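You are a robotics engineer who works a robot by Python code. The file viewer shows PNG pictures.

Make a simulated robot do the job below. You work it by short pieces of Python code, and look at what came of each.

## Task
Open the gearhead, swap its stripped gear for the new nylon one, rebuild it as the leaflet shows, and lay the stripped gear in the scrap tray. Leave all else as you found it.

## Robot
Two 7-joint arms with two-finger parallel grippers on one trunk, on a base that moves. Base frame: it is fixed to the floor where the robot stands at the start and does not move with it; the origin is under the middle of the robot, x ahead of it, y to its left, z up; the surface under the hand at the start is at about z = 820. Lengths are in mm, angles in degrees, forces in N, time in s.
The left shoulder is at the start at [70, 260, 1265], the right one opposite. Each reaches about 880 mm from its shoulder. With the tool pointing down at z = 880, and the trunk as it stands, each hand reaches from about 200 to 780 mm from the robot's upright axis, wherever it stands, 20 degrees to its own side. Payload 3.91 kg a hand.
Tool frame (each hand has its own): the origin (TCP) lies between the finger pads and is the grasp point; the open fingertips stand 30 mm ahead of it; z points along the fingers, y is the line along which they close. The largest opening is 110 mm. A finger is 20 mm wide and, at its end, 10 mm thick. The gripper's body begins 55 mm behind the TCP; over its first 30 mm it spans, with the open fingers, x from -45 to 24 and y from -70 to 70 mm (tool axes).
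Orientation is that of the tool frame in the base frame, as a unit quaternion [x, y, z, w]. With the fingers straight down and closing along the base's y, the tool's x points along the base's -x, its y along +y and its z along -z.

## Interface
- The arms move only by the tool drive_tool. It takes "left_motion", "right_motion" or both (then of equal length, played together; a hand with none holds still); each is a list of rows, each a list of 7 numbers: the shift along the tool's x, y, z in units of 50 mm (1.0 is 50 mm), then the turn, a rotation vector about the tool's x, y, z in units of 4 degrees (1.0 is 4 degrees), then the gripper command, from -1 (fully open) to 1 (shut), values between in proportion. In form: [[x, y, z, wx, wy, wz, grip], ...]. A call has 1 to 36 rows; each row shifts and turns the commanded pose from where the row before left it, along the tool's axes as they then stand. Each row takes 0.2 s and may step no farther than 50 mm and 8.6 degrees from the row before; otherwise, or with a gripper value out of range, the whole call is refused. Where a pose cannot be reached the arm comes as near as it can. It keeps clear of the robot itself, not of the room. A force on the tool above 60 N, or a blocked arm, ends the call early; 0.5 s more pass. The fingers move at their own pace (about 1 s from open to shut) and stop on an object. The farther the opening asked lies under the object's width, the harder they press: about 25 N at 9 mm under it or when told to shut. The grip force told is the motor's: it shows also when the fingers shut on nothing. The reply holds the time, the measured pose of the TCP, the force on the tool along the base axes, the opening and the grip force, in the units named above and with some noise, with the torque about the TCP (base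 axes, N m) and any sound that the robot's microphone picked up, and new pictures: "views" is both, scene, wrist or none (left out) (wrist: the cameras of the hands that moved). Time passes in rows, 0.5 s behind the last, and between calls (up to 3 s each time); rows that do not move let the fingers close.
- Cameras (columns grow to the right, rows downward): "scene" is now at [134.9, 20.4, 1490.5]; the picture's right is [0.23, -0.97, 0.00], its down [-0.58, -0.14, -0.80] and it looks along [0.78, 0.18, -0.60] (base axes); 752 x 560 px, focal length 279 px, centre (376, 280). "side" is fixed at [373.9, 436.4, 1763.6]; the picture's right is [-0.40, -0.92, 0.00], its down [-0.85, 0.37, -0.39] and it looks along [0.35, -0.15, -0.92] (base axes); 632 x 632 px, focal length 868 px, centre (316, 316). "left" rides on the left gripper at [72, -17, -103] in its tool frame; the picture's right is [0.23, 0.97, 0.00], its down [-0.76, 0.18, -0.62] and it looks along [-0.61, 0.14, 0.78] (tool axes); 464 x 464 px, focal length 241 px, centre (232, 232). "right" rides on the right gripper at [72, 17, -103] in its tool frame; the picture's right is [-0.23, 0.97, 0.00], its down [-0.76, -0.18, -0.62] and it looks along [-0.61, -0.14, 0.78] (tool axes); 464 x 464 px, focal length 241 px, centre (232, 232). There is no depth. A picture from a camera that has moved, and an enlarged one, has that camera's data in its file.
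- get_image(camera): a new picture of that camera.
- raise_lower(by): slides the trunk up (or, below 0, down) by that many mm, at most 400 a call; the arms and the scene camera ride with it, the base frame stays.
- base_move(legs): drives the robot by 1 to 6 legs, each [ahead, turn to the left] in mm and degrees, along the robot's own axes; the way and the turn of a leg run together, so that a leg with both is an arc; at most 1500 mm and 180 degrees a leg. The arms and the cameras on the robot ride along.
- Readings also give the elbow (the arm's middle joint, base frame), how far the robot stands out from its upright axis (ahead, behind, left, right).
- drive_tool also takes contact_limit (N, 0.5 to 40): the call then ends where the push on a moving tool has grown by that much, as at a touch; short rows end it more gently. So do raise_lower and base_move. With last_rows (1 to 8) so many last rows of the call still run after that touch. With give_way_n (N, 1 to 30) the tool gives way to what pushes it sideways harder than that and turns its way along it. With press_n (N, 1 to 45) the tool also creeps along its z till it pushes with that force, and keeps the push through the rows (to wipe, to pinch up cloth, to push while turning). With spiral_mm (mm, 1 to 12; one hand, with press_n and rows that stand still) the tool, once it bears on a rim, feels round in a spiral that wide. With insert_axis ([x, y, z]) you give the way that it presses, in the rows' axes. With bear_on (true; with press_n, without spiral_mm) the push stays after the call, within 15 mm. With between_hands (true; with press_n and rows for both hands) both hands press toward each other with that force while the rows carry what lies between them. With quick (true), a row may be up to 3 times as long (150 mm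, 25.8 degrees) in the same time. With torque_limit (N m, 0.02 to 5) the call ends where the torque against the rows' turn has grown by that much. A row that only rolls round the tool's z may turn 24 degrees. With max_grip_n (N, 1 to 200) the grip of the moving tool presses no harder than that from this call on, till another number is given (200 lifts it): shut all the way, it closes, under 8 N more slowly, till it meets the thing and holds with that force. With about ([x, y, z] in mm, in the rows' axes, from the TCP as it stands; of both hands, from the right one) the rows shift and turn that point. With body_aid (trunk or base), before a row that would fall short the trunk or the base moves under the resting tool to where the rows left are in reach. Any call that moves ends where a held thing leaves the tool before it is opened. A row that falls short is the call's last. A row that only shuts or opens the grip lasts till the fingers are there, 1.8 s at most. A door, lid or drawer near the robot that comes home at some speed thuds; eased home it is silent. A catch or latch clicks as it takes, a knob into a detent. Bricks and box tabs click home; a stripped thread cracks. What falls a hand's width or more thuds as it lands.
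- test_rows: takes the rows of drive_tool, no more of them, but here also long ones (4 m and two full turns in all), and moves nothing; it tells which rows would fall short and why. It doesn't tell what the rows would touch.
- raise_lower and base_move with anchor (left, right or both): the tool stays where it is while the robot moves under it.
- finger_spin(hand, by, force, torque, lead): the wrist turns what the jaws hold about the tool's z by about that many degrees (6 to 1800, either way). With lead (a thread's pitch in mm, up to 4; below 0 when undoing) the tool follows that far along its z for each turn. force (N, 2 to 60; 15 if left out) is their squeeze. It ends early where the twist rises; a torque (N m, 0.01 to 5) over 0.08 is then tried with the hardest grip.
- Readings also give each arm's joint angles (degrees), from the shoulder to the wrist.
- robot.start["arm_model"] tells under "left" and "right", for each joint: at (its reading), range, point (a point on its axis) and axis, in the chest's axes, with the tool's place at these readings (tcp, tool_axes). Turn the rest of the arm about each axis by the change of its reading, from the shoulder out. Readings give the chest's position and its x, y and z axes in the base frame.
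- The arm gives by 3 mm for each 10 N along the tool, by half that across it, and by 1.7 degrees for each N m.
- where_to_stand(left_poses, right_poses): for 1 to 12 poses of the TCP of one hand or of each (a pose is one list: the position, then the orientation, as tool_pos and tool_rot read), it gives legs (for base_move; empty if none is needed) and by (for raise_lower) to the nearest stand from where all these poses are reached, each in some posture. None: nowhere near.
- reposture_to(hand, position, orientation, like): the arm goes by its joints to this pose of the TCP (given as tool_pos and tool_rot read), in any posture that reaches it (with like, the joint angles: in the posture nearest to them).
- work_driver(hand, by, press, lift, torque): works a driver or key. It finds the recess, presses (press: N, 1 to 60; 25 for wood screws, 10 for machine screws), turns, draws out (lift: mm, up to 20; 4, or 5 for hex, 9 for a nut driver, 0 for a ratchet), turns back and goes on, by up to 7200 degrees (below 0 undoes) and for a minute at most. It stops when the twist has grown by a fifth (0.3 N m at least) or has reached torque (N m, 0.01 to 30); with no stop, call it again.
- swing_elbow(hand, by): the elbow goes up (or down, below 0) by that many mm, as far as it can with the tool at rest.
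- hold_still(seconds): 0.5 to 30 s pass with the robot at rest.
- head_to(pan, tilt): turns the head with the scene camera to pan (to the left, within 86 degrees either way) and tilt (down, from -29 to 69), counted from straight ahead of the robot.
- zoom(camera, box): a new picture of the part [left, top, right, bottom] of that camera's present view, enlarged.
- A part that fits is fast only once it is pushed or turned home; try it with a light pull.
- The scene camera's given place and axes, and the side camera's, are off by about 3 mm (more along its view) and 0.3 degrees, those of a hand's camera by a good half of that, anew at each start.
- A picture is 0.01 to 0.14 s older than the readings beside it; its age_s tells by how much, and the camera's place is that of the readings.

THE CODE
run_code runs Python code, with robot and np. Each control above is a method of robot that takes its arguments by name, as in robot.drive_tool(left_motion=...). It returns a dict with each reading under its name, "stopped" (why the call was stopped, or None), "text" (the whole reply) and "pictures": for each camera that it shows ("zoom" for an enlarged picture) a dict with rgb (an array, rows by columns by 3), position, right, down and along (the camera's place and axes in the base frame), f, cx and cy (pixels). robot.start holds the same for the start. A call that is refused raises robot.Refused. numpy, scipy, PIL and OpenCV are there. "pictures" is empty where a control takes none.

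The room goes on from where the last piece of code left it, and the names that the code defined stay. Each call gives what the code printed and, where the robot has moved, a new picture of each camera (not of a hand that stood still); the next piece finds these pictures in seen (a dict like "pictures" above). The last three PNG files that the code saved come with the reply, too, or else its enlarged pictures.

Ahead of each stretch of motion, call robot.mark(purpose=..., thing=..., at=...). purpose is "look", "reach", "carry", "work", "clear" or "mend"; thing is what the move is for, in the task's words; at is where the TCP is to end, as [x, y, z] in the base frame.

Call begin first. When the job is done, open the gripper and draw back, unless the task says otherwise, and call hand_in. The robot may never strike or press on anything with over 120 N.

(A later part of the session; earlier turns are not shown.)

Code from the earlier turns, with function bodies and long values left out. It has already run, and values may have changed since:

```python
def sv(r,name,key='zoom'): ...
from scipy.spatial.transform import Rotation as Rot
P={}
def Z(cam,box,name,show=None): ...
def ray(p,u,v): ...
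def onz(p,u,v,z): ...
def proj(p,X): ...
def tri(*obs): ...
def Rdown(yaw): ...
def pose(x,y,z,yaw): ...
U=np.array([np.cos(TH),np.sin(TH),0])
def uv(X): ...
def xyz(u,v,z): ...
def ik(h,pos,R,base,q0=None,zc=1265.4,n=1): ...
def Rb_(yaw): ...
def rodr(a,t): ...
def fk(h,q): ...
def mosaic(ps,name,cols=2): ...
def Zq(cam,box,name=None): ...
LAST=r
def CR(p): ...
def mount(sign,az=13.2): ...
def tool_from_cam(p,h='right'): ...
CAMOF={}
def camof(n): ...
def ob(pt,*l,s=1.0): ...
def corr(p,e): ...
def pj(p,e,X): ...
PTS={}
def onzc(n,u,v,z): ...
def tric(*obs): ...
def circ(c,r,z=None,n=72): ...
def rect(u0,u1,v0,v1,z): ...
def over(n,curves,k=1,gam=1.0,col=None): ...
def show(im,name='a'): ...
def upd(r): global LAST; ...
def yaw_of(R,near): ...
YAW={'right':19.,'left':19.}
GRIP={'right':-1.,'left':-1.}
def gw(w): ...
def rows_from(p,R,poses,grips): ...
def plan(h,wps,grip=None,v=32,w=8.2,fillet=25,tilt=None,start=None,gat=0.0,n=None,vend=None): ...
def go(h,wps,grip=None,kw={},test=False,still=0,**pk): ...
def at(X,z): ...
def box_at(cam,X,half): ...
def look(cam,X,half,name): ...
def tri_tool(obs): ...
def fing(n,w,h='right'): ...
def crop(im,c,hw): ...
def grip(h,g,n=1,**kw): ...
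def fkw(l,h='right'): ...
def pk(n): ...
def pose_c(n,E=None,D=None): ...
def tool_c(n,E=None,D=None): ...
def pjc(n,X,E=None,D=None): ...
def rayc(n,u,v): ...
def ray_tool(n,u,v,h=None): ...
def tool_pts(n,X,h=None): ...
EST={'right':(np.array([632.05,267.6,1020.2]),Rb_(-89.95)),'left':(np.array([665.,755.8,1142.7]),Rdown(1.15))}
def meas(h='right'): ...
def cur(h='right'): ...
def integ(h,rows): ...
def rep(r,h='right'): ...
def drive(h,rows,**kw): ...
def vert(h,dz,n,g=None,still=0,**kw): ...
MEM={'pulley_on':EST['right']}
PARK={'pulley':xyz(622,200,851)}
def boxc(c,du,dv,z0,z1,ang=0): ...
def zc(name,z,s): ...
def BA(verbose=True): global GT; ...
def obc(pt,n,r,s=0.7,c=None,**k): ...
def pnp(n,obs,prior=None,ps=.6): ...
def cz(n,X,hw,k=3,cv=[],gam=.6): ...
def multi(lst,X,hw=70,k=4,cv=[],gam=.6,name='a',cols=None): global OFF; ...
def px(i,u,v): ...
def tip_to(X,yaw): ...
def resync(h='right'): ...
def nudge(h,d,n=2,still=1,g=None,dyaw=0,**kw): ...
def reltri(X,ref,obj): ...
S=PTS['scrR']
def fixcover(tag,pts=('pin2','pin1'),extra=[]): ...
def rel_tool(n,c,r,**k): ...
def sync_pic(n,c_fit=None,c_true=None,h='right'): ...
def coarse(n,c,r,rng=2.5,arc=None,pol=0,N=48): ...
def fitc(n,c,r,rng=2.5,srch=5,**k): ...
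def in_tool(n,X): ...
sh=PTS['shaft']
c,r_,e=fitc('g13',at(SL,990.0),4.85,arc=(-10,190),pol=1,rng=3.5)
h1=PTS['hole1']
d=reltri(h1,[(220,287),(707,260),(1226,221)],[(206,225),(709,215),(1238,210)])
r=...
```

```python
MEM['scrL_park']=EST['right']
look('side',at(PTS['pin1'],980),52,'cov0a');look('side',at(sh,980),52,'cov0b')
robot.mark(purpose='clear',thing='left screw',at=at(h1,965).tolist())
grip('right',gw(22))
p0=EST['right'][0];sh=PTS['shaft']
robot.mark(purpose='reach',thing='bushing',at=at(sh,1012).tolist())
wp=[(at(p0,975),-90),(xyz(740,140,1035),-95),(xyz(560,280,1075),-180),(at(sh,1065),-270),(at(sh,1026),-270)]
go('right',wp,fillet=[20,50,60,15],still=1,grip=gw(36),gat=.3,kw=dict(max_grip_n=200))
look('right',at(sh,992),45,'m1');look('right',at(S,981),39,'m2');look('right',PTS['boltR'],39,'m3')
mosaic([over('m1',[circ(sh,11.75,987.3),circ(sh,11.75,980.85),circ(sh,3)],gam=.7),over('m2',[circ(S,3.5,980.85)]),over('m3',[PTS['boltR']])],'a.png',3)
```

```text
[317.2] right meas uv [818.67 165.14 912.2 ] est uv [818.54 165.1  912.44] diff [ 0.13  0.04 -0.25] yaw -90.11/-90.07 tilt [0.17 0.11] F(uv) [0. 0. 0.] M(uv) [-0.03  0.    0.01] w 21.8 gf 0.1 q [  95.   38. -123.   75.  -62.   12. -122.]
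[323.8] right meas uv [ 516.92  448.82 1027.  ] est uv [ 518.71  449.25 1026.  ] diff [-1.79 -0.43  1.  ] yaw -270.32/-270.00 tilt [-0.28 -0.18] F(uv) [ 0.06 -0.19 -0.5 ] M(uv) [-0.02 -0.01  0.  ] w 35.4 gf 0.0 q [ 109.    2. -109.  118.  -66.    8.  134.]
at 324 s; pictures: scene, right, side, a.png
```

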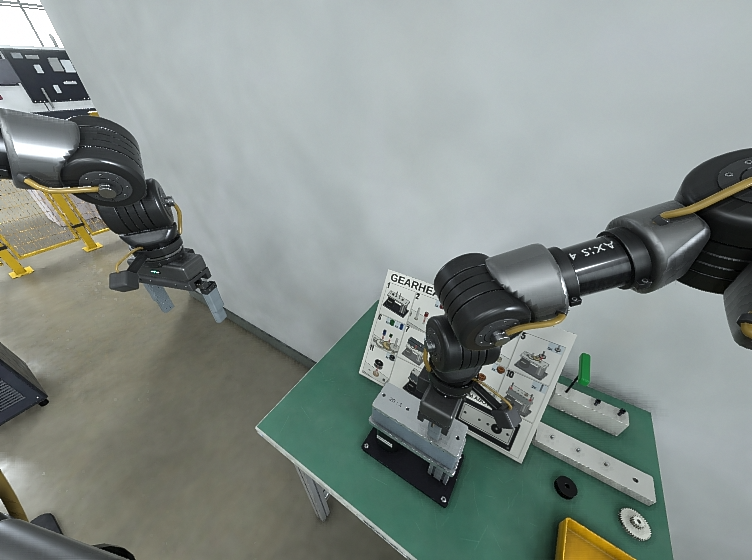

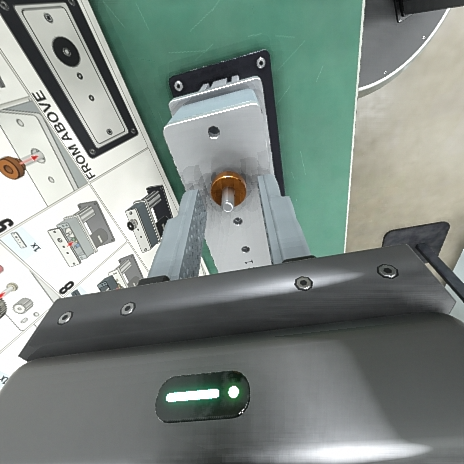

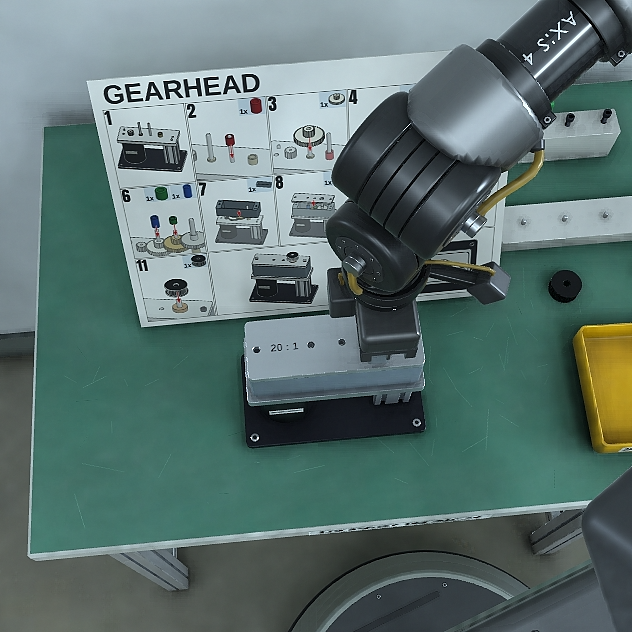

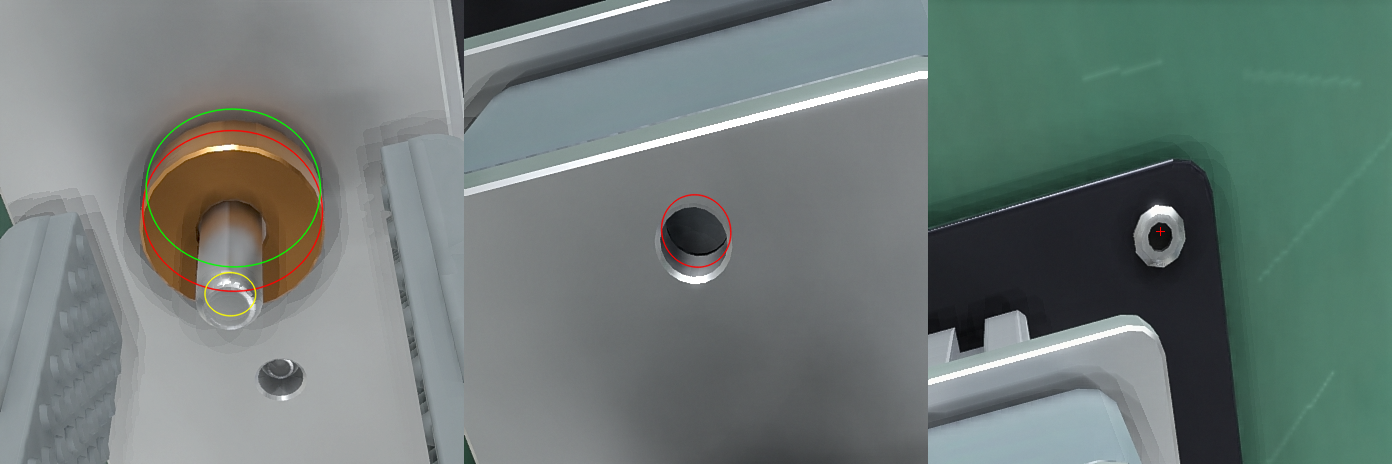

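```python
t_,R_=pnp('m1',[(sh,'m1',230,308),(PTS['pin2'],'m1',281,380),(at(S,980.85),'m2',694-464,243),(PTS['boltR'],'m3',232,236)],prior=np.array(LAST['right_tool_pos']),ps=.7)
for z in (987,988): print(fitc('m1',at(sh,z),11.9,arc=[(0,55),(125,180)])[0:3],uv(fitc('m1',at(sh,z),11.9,arc=[(0,55),(125,180)])[0]))
c,r_,e=fitc('m1',at(sh,980.85),11.9,arc=(205,335),fix_r=True);print(uv(c),e)
EST['right']=(t_,meas()[1])
go('right',[(at(sh,1011.9),-270)],v=8)
grip('right',1.0)
look('right',at(sh,992),45,'m4');show(over('m4',[circ(sh,12,987.3),circ(sh,12,980.85),circ(sh,3)],2,gam=.7))
```

```text
pnp d [-0.3  -0.43 -2.11  0.02  0.02 -0.02] res [-0.6 -0.3  0.1 -0.5  0.4  0.   0.1  0.3] tool uv [ 516.69  448.29 1025.59]
(array([632.21, 268.47, 987.  ]), np.float64(11.848818319127783), 0.04162163490286375) [518.78 450.15 987.  ]
(array([631.92, 268.02, 988.  ]), np.float64(11.753342182167895), 0.04075347761141224) [518.64 449.64 988.  ]
[518.7  449.53 980.85] 0.005157978178603528
[324.8] right meas uv [ 518.69  449.99 1011.81] est uv [ 518.71  449.25 1011.9 ] diff [-0.02  0.74 -0.09] yaw -269.77/-270.00 tilt [ 0.17 -0.02] F(uv) [-0.51 -0.06 -0.4 ] M(uv) [ 0.03 -0.01  0.  ] w 35.4 gf 0.0 q [ 107.    2. -110.  118.  -65.    7.  133.]
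[325.4] right meas uv [ 518.73  450.21 1011.98] est uv [ 518.71  449.25 1011.9 ] diff [0.01 0.96 0.08] yaw -269.77/-270.00 tilt [ 0.1  -0.05] F(uv) [ 0.34 -0.41  0.9 ] M(uv) [-0.02  0.03  0.03] w 22.9 gf 24.8 q [ 107.    2. -110.  118.  -65.    7.  133.]
at 325 s; pictures: scene, right, side, a.png
```

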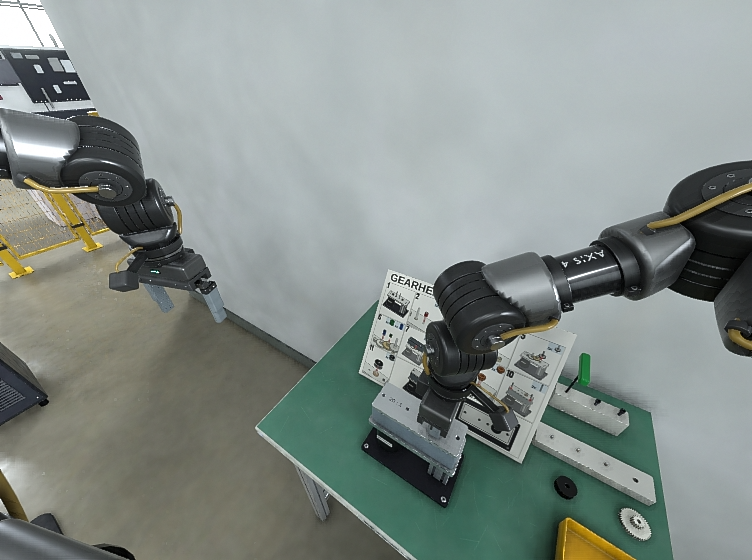

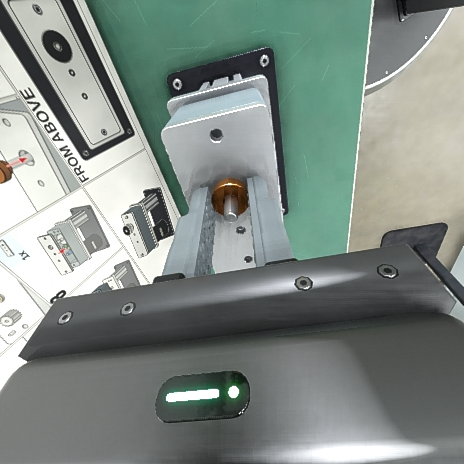

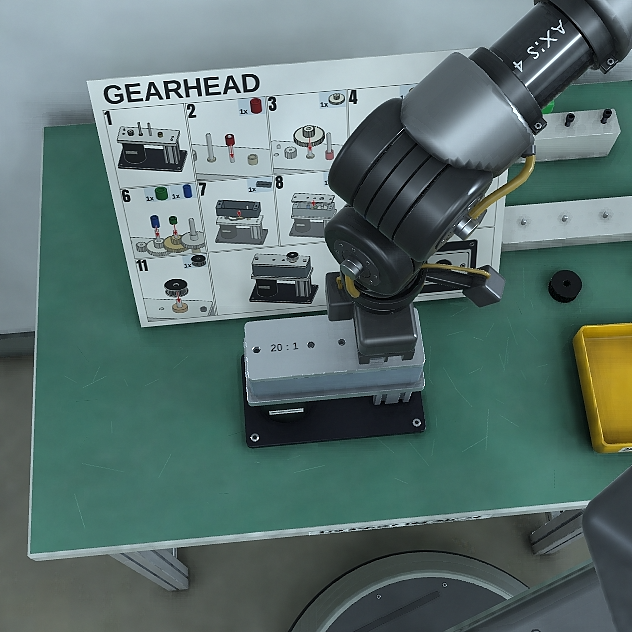

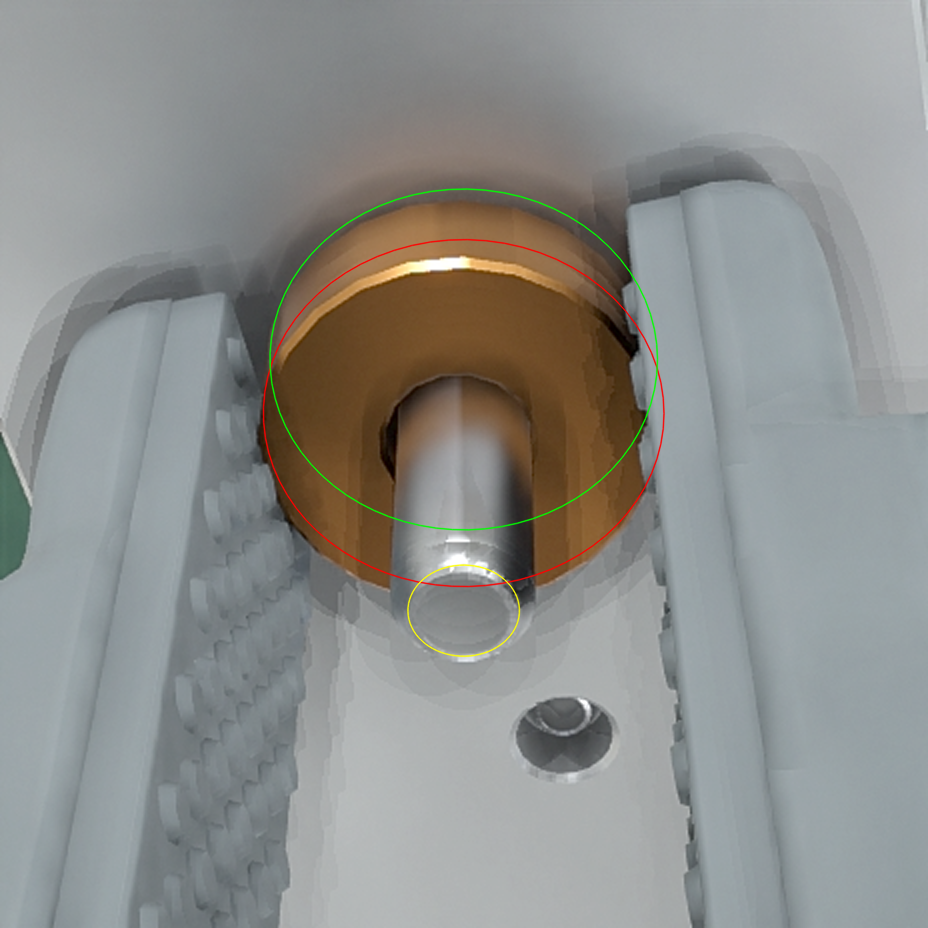

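```python
MEM['bush_on']=EST['right']
robot.mark(purpose='work',thing='bushing',at=at(sh,1048).tolist())
vert('right',4,3,still=2,contact_limit=15)
look('right',at(sh,992),45,'m5');look('side',at(PTS['pin1'],980),52,'m6')
show(over('m5',[],1.5,gam=.7));mosaic([P['cov0a'],P['m6']],'b.png')
```

```text
[326.6] right meas uv [ 519.72  450.12 1016.88] est uv [ 518.71  449.25 1015.9 ] diff [1.01 0.87 0.98] yaw -269.80/-270.00 tilt [ 0.12 -0.11] F(uv) [-1.07  0.39 -0.3 ] M(uv) [-0.02 -0.01 -0.02] w 22.9 gf 25.5 q [ 108.    2. -110.  118.  -65.    7.  133.]
at 327 s; pictures: scene, right, side, a.png, b.png
```

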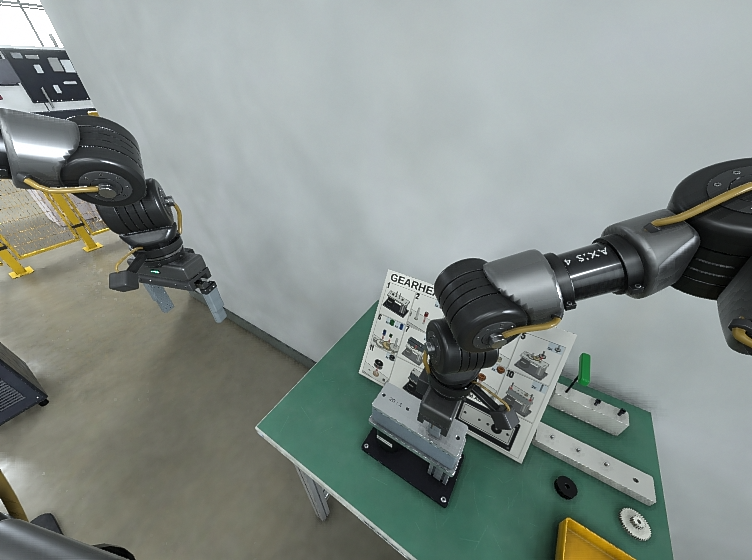

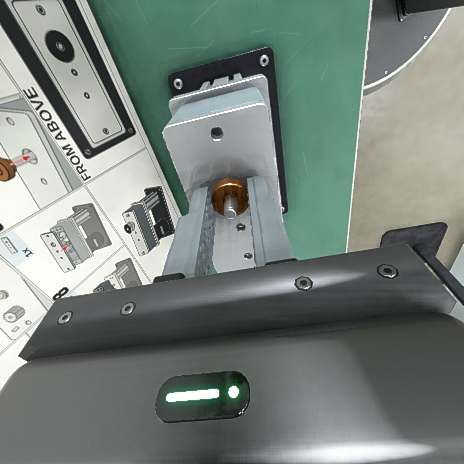

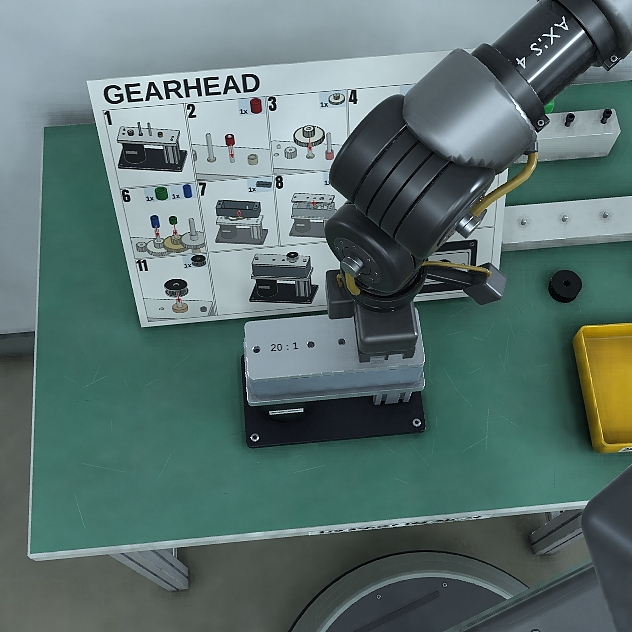

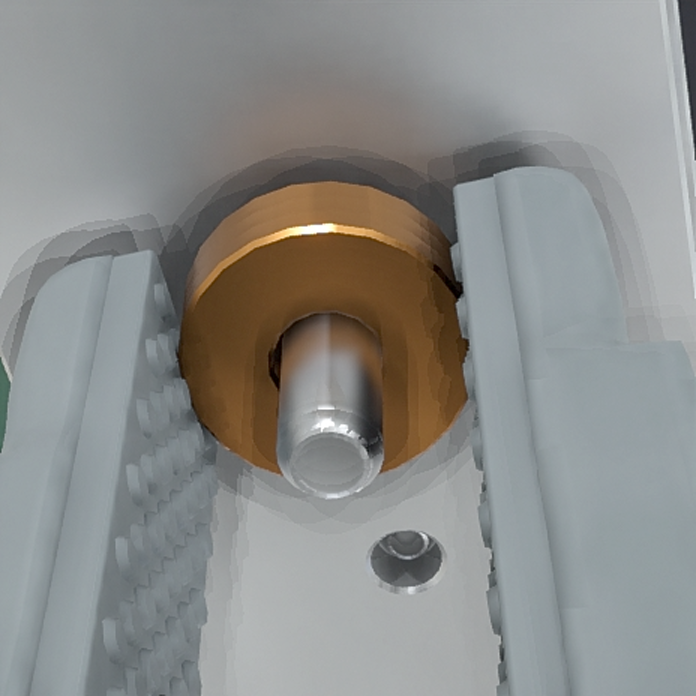

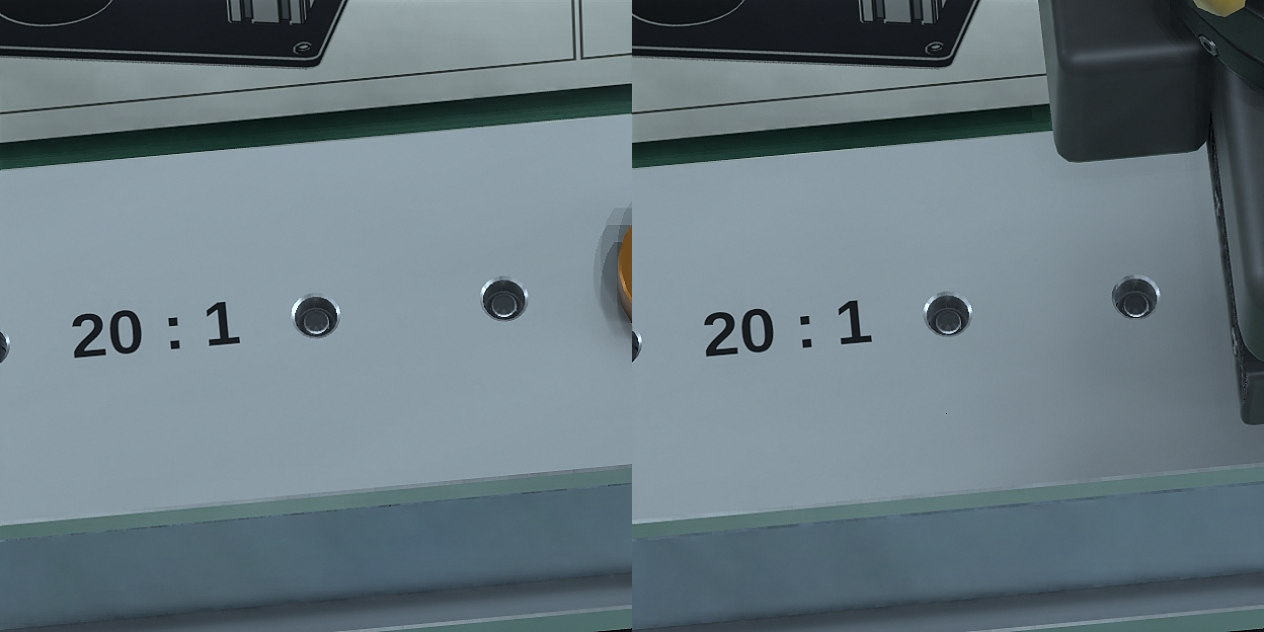

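```python
PARK['bush']=xyz(592,245,857)
robot.mark(purpose='carry',thing='bushing',at=PARK['bush'].tolist())
r=vert('right',38,8,contact_limit=6)
if not r['stopped']:
    wp=[(xyz(535,340,1054),-270),(at(PARK['bush'],925),-270),(at(PARK['bush'],864),-270)]
    go('right',wp,fillet=[40,40])
    vert('right',-12,10,contact_limit=2.5)
    look('right',at(PARK['bush'],828),45,'m7');show(over('m7',[],1.5,.7))
```

```text
[328.6] right meas uv [ 519.75  449.37 1055.01] est uv [ 518.71  449.25 1053.9 ] diff [1.04 0.12 1.11] yaw -269.83/-270.00 tilt [ 0.15 -0.07] F(uv) [ 0.54 -0.04 -0.1 ] M(uv) [-0.02 -0.01 -0.02] w 22.9 gf 25.1 q [ 112.    3. -106.  119.  -67.   12.  134.]
[331.6] right meas uv [593.88 247.24 863.62] est uv [592. 245. 864.] diff [ 1.88  2.24 -0.38] yaw -269.74/-270.00 tilt [ 0.16 -0.06] F(uv) [-0.82  0.26 -1.1 ] M(uv) [ 0.02  0.01 -0.01] w 22.9 gf 25.0 q [  89.   34. -123.  120.  -60.  -17.  101.]
[333.7] right meas uv [595.3  246.92 857.6 ] est uv [595.3  246.92 857.6 ] diff [0. 0. 0.] yaw -269.75/-269.75 tilt [ 0.1  -0.09] F(uv) [0.42 1.29 0.  ] M(uv) [ 0.01 -0.02  0.  ] w 22.9 gf 25.1 q [  89.   34. -124.  119.  -59.  -17.  100.]
   >> stopped in row 8 (right hand): the force on the tool changed by as much as was asked; the commanded pose now lies on the row's line, as far along as the tool got ["stopped in row 8 (right hand): the force on the tool changed by as much as was asked; the commanded pose now lies on the row's line, as far along as the tool got"]
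at 334 s; pictures: scene, right, side, a.png
```

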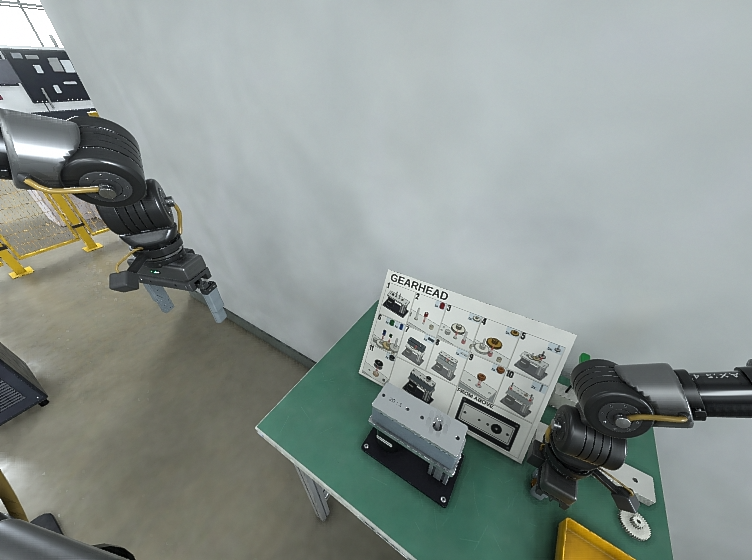

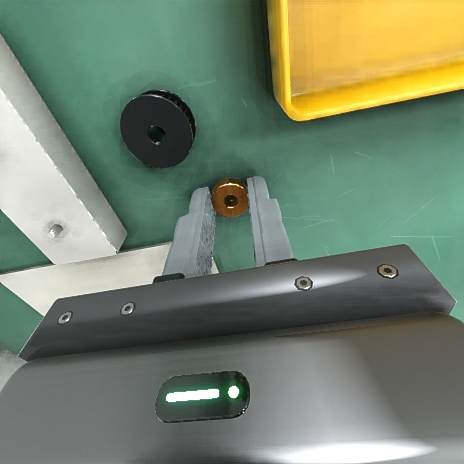

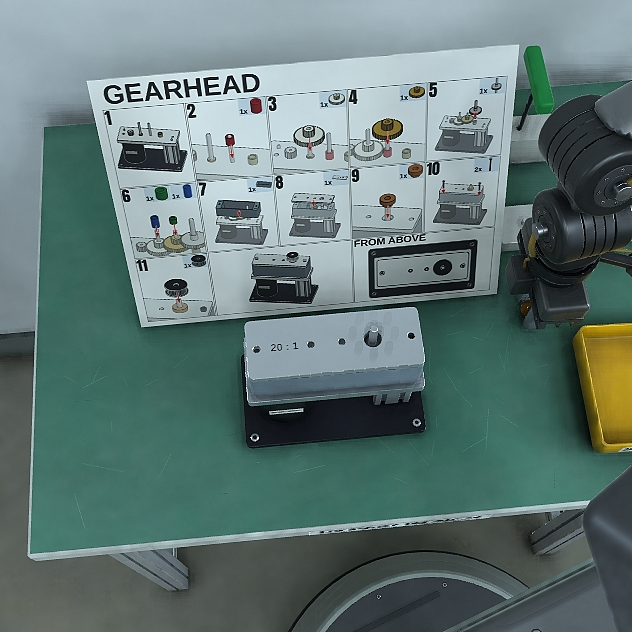

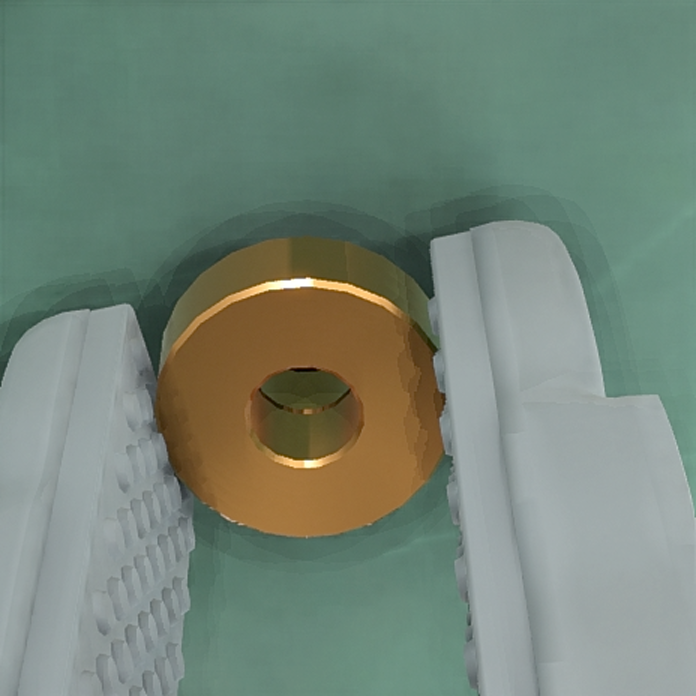

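```python
MEM['bush_park']=EST['right']
robot.mark(purpose='clear',thing='bushing',at=at(PARK['bush'],900).tolist())
grip('right',gw(36))
p0=EST['right'][0];CC=(at(PTS['scrL'],0)+at(PTS['scrR'],0))/2;print(uv(CC))
robot.mark(purpose='reach',thing='cover',at=at(CC,1005.6).tolist())
wp=[(at(p0,930),-270),(xyz(535,345,1058),-270),(at(CC,1058),-270),(at(CC,1020),-270)]
go('right',wp,fillet=[35,45,18],still=1,grip=gw(78),gat=.3)
look('right',at(S,981),39,'n1');look('right',PTS['pin2'],39,'n2');look('right',PTS['pin1'],39,'n3');look('right',at(sh,995),45,'n4')
mosaic([over('n1',[circ(S,3.5,980.85)]),over('n2',[PTS['pin2']]),over('n3',[PTS['pin1']]),over('n4',[circ(sh,3),circ(sh,8,980.85)])],'a.png',2)
```

```text
[334.2] right meas uv [595.48 247.03 857.44] est uv [595.3  246.92 857.6 ] diff [ 0.18  0.1  -0.15] yaw -269.76/-269.75 tilt [ 0.1  -0.08] F(uv) [-0.41  0.29 -0.4 ] M(uv) [ 0.02 -0.02  0.  ] w 36.0 gf 0.0 q [  89.   34. -124.  119.  -59.  -17.  100.]
[518.55 486.86   0.  ]
[338.0] right meas uv [ 517.58  486.65 1018.82] est uv [ 518.55  486.86 1020.  ] diff [-0.97 -0.2  -1.18] yaw -269.89/-270.00 tilt [0.08 0.13] F(uv) [-0.28  0.22 -0.1 ] M(uv) [-0.03 -0.02 -0.04] w 77.9 gf 0.0 q [ 108.   -3. -109.  110.  -66.   10.  131.]
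at 338 s; pictures: scene, right, side, a.png
```

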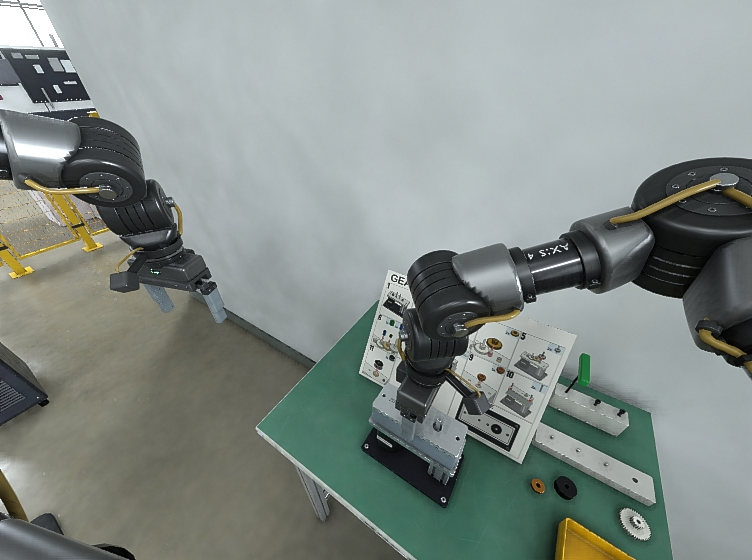

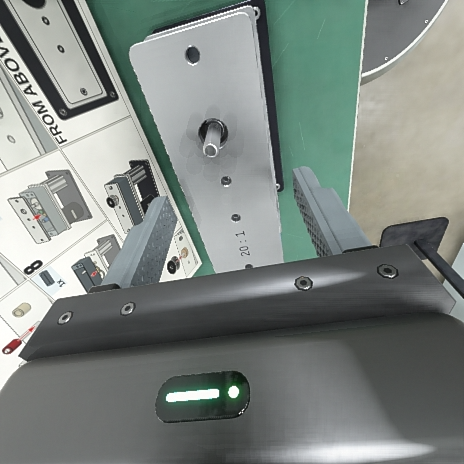

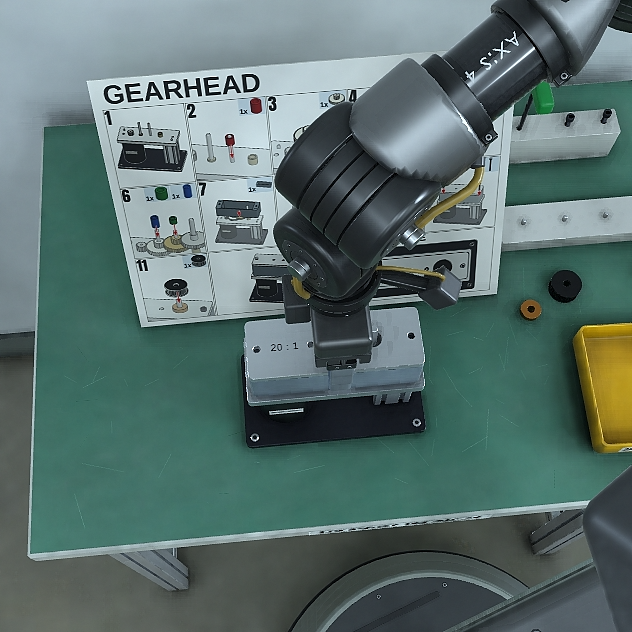

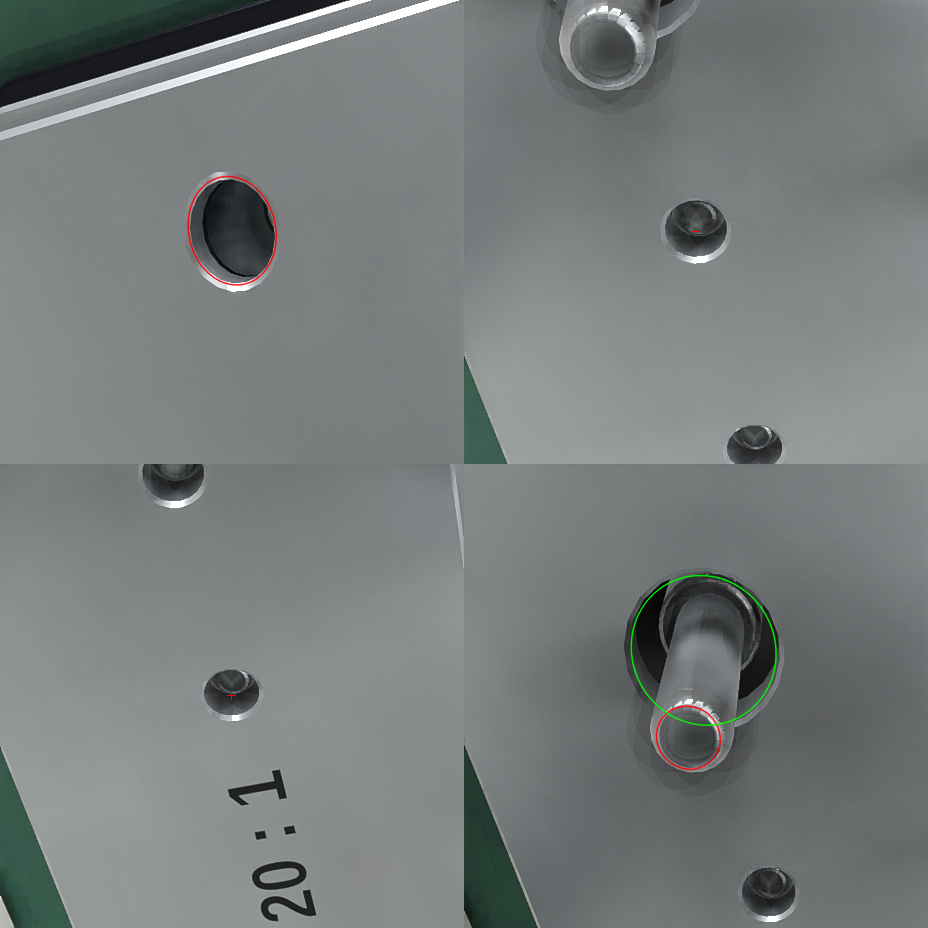

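```python
t_,R_=pnp('n1',[(at(S,980.85),'n1',231,231.5),(PTS['pin2'],'n2',696-464,230.5),(PTS['pin1'],'n3',232,694-464),(sh,'n4',689-464,736.5-464)],prior=np.array(LAST['right_tool_pos']),ps=.7)
EST['right']=(t_,meas()[1])
go('right',[(at(CC,1005.7),-270)],v=8)
look('right',at(S,981),39,'n5');look('right',PTS['pin2'],39,'n6');look('right',PTS['pin1'],39,'n7');look('scene',xyz(488,487,976),62,'n8')
mosaic([over('n5',[circ(S,3.5,980.85)]),over('n6',[PTS['pin2']]),over('n7',[PTS['pin1']])],'a.png',3);show(over('n8',[],1.5),'b')
```

```text
pnp d [ 0.01  0.04  0.3   0.01  0.03 -0.06] res [ 0.9 -0.3 -0.1 -0.4 -0.   0.2 -0.9  0.4] tool uv [ 517.24  486.22 1018.74]
[339.2] right meas uv [ 518.7   487.02 1006.12] est uv [ 518.55  486.86 1005.7 ] diff [0.15 0.17 0.42] yaw -269.81/-270.00 tilt [0.05 0.1 ] F(uv) [0.42 0.66 0.6 ] M(uv) [ 0.01 -0.02  0.  ] w 77.9 gf 0.0 q [ 106.   -3. -110.  110.  -65.    8.  131.]
at 339 s; pictures: scene, right, side, a.png, b.png
```

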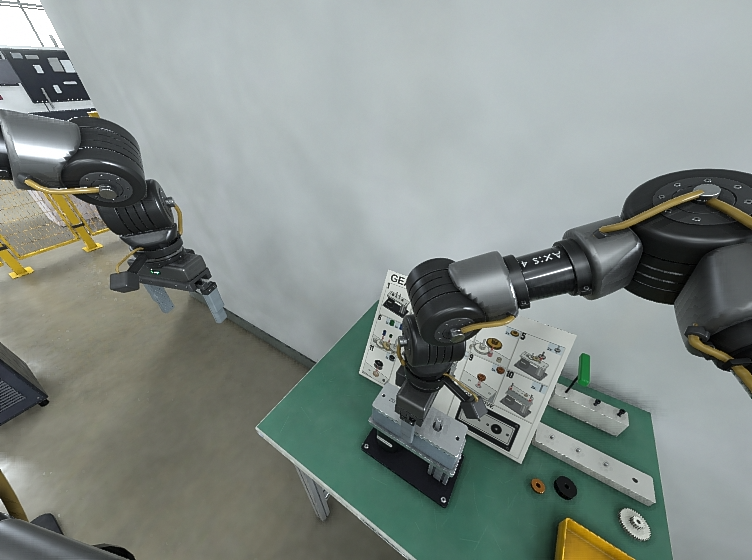

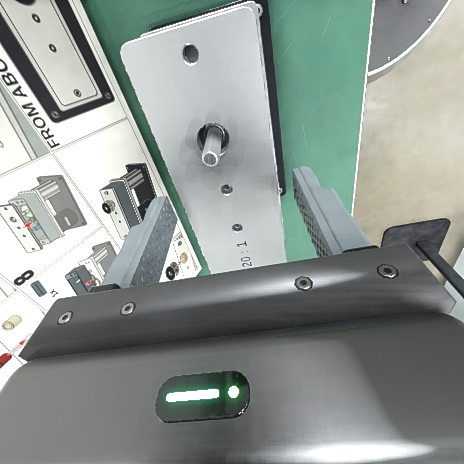

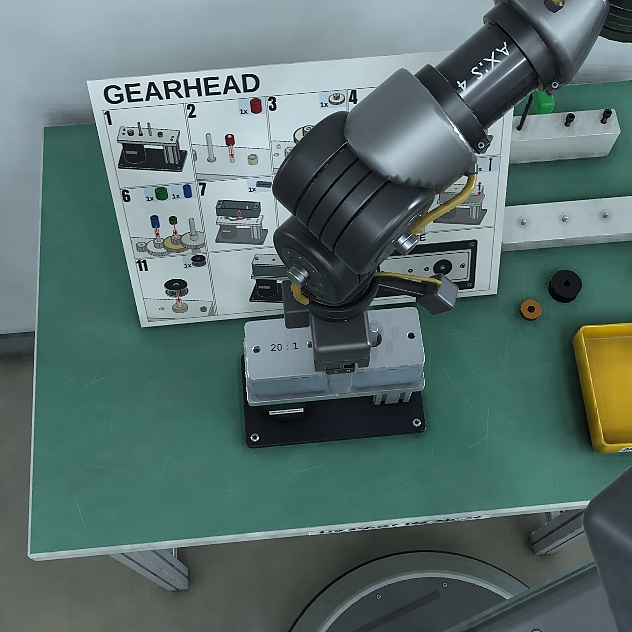

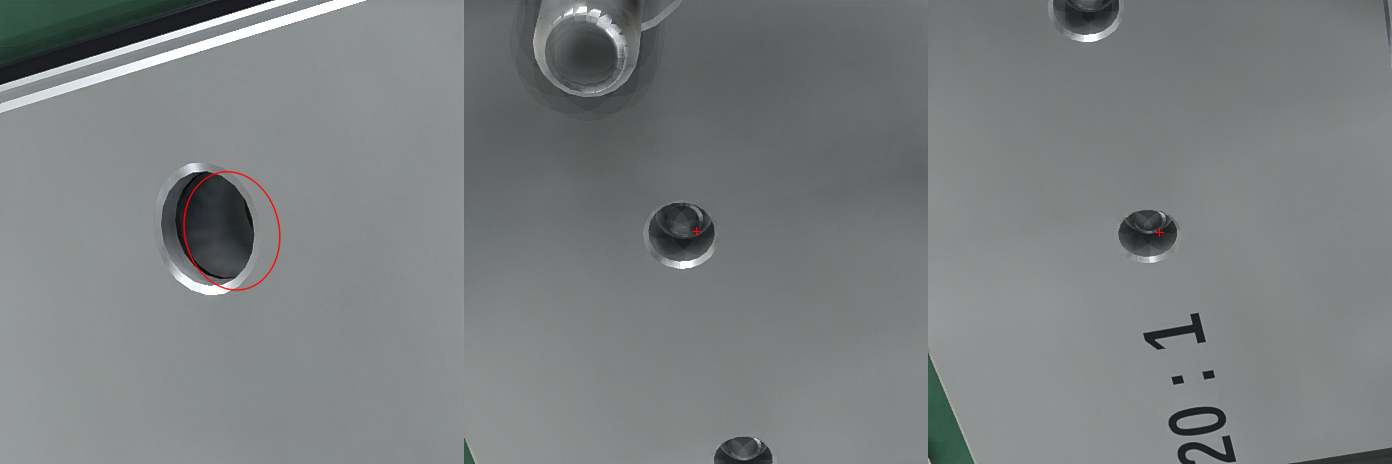

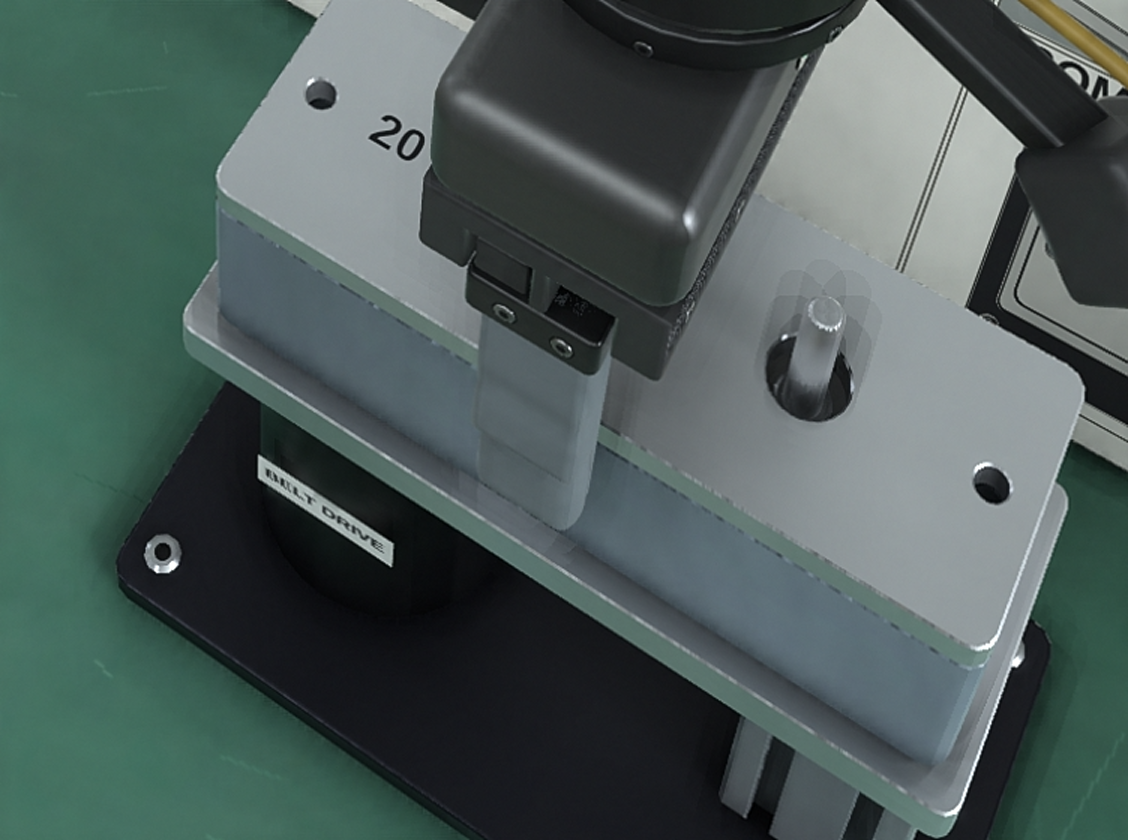

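```python
t_,R_=pnp('n5',[(at(S,980.85),'n5',206,229),(PTS['pin2'],'n6',680.5-464,234.5),(PTS['pin1'],'n7',1149-928,235),(sh,'n6',586-464,54)],prior=EST['right'][0],ps=.5)
print(yaw_of(Rot.from_matrix(R_),-270))
if abs(t_[2]-1005.7)<.7 and abs((t_-CC)@U)<1:
    grip('right',1.0);MEM['cover_on']=EST['right']
    look('right',at(S,981),39,'n9');look('right',PTS['pin2'],39,'n10');look('right',PTS['pin1'],39,'n11')
    robot.mark(purpose='carry',thing='cover',at=xyz(470,247,851).tolist())
    vert('right',7,4,still=3,contact_limit=12)
    look('scene',xyz(488,487,976),62,'n12');show(over('n12',[],1.5),'b')
```

```text
pnp d [-1.03  0.86 -1.01  0.08  0.09 -0.13] res [ 2.7 -0.1  1.7 -0.4 -1.   0.6 -4.2 -0. ] tool uv [ 518.17  486.84 1005.96]
-269.89684810674964
[340.3] right meas uv [ 518.64  487.5  1006.03] est uv [ 518.55  486.86 1005.7 ] diff [0.1  0.65 0.33] yaw -269.81/-270.00 tilt [0.13 0.03] F(uv) [-0.03 -0.22 -0.3 ] M(uv) [0.15 0.05 0.01] w 60.2 gf 25.3 q [ 106.   -3. -110.  110.  -65.    8.  131.]
[341.9] right meas uv [ 519.35  487.33 1012.3 ] est uv [ 518.55  486.86 1012.7 ] diff [ 0.8   0.48 -0.4 ] yaw -269.83/-270.00 tilt [ 0.01 -0.06] F(uv) [-0.6  -0.09 -1.8 ] M(uv) [-0.    0.01  0.01] w 60.2 gf 25.4 q [ 107.   -3. -109.  110.  -66.    9.  131.]
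at 342 s; pictures: scene, right, side, b.png
```

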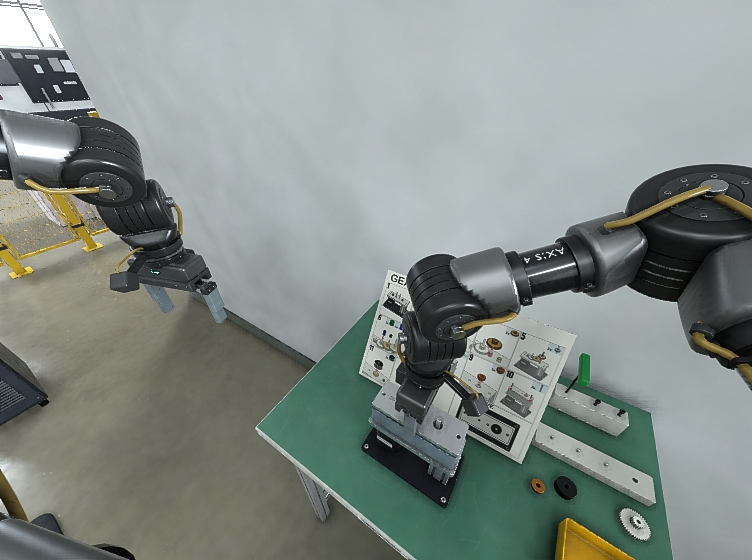

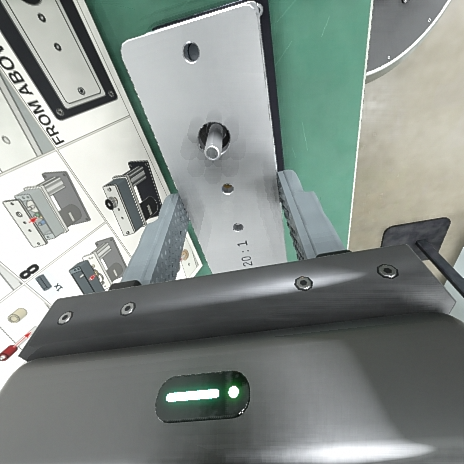

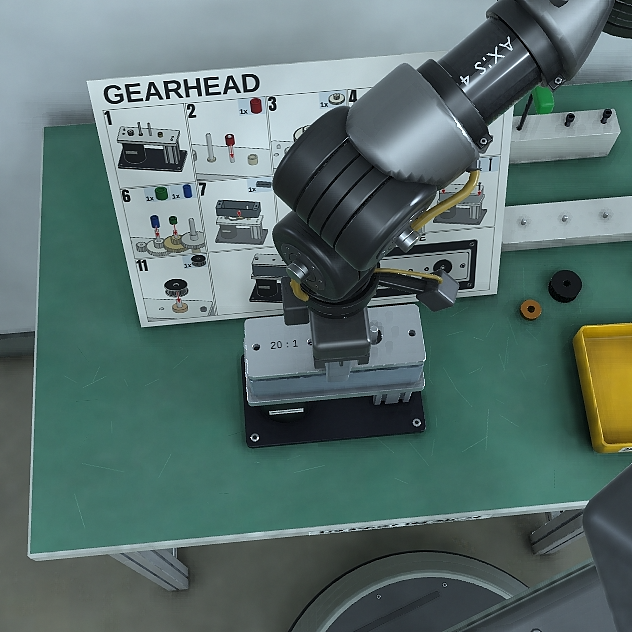

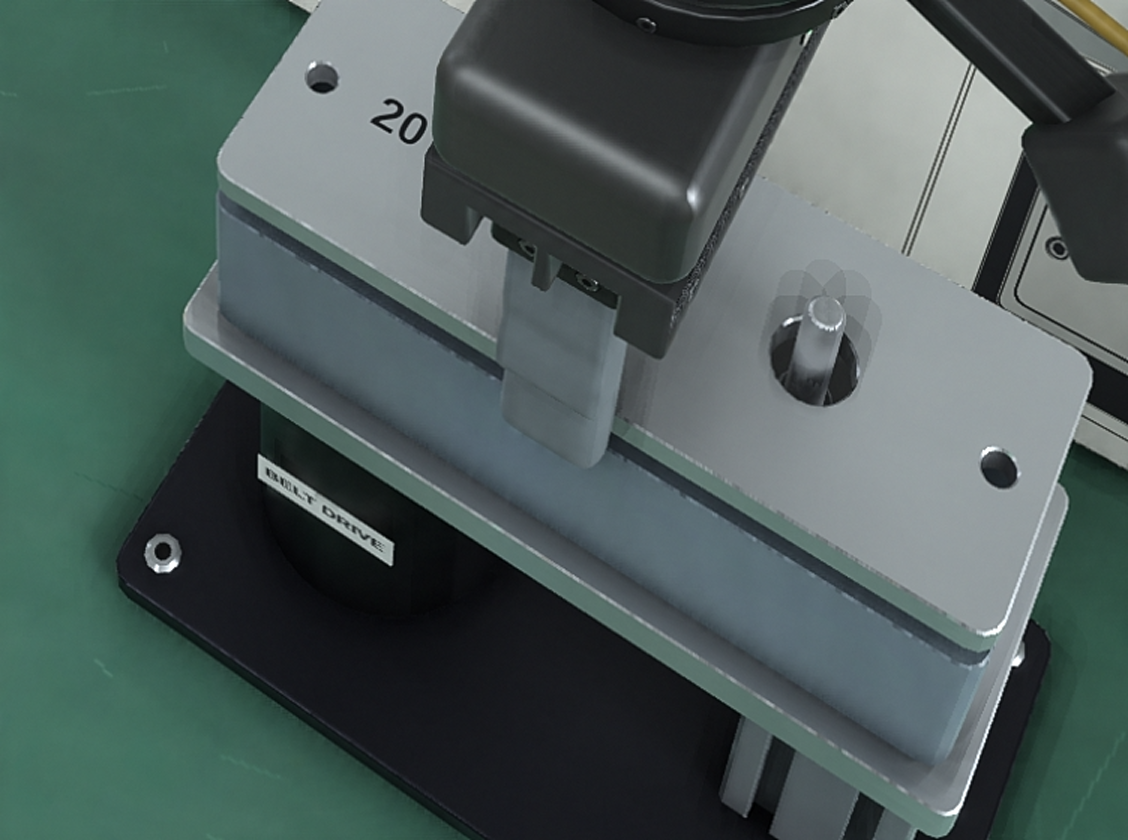

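```python
look('side',xyz(490,200,850),80,'t1');look('scene',xyz(540,170,850),62,'t2')
cv_=[rect(421,566,94,209,852),rect(385,555,234,294,826),rect(385,555,305,365,820),rect(462,576,386,587,826)]
show(over('t1',cv_),'a');show(over('t2',cv_),'b');P['now_side']=seen['side'];CAMOF['now_side']='side';show(over('now_side',cv_+[rect(372,913,29,822,820)],1.5),'c')
```

```text
at 342 s; pictures: a.png, b.png, c.png
```

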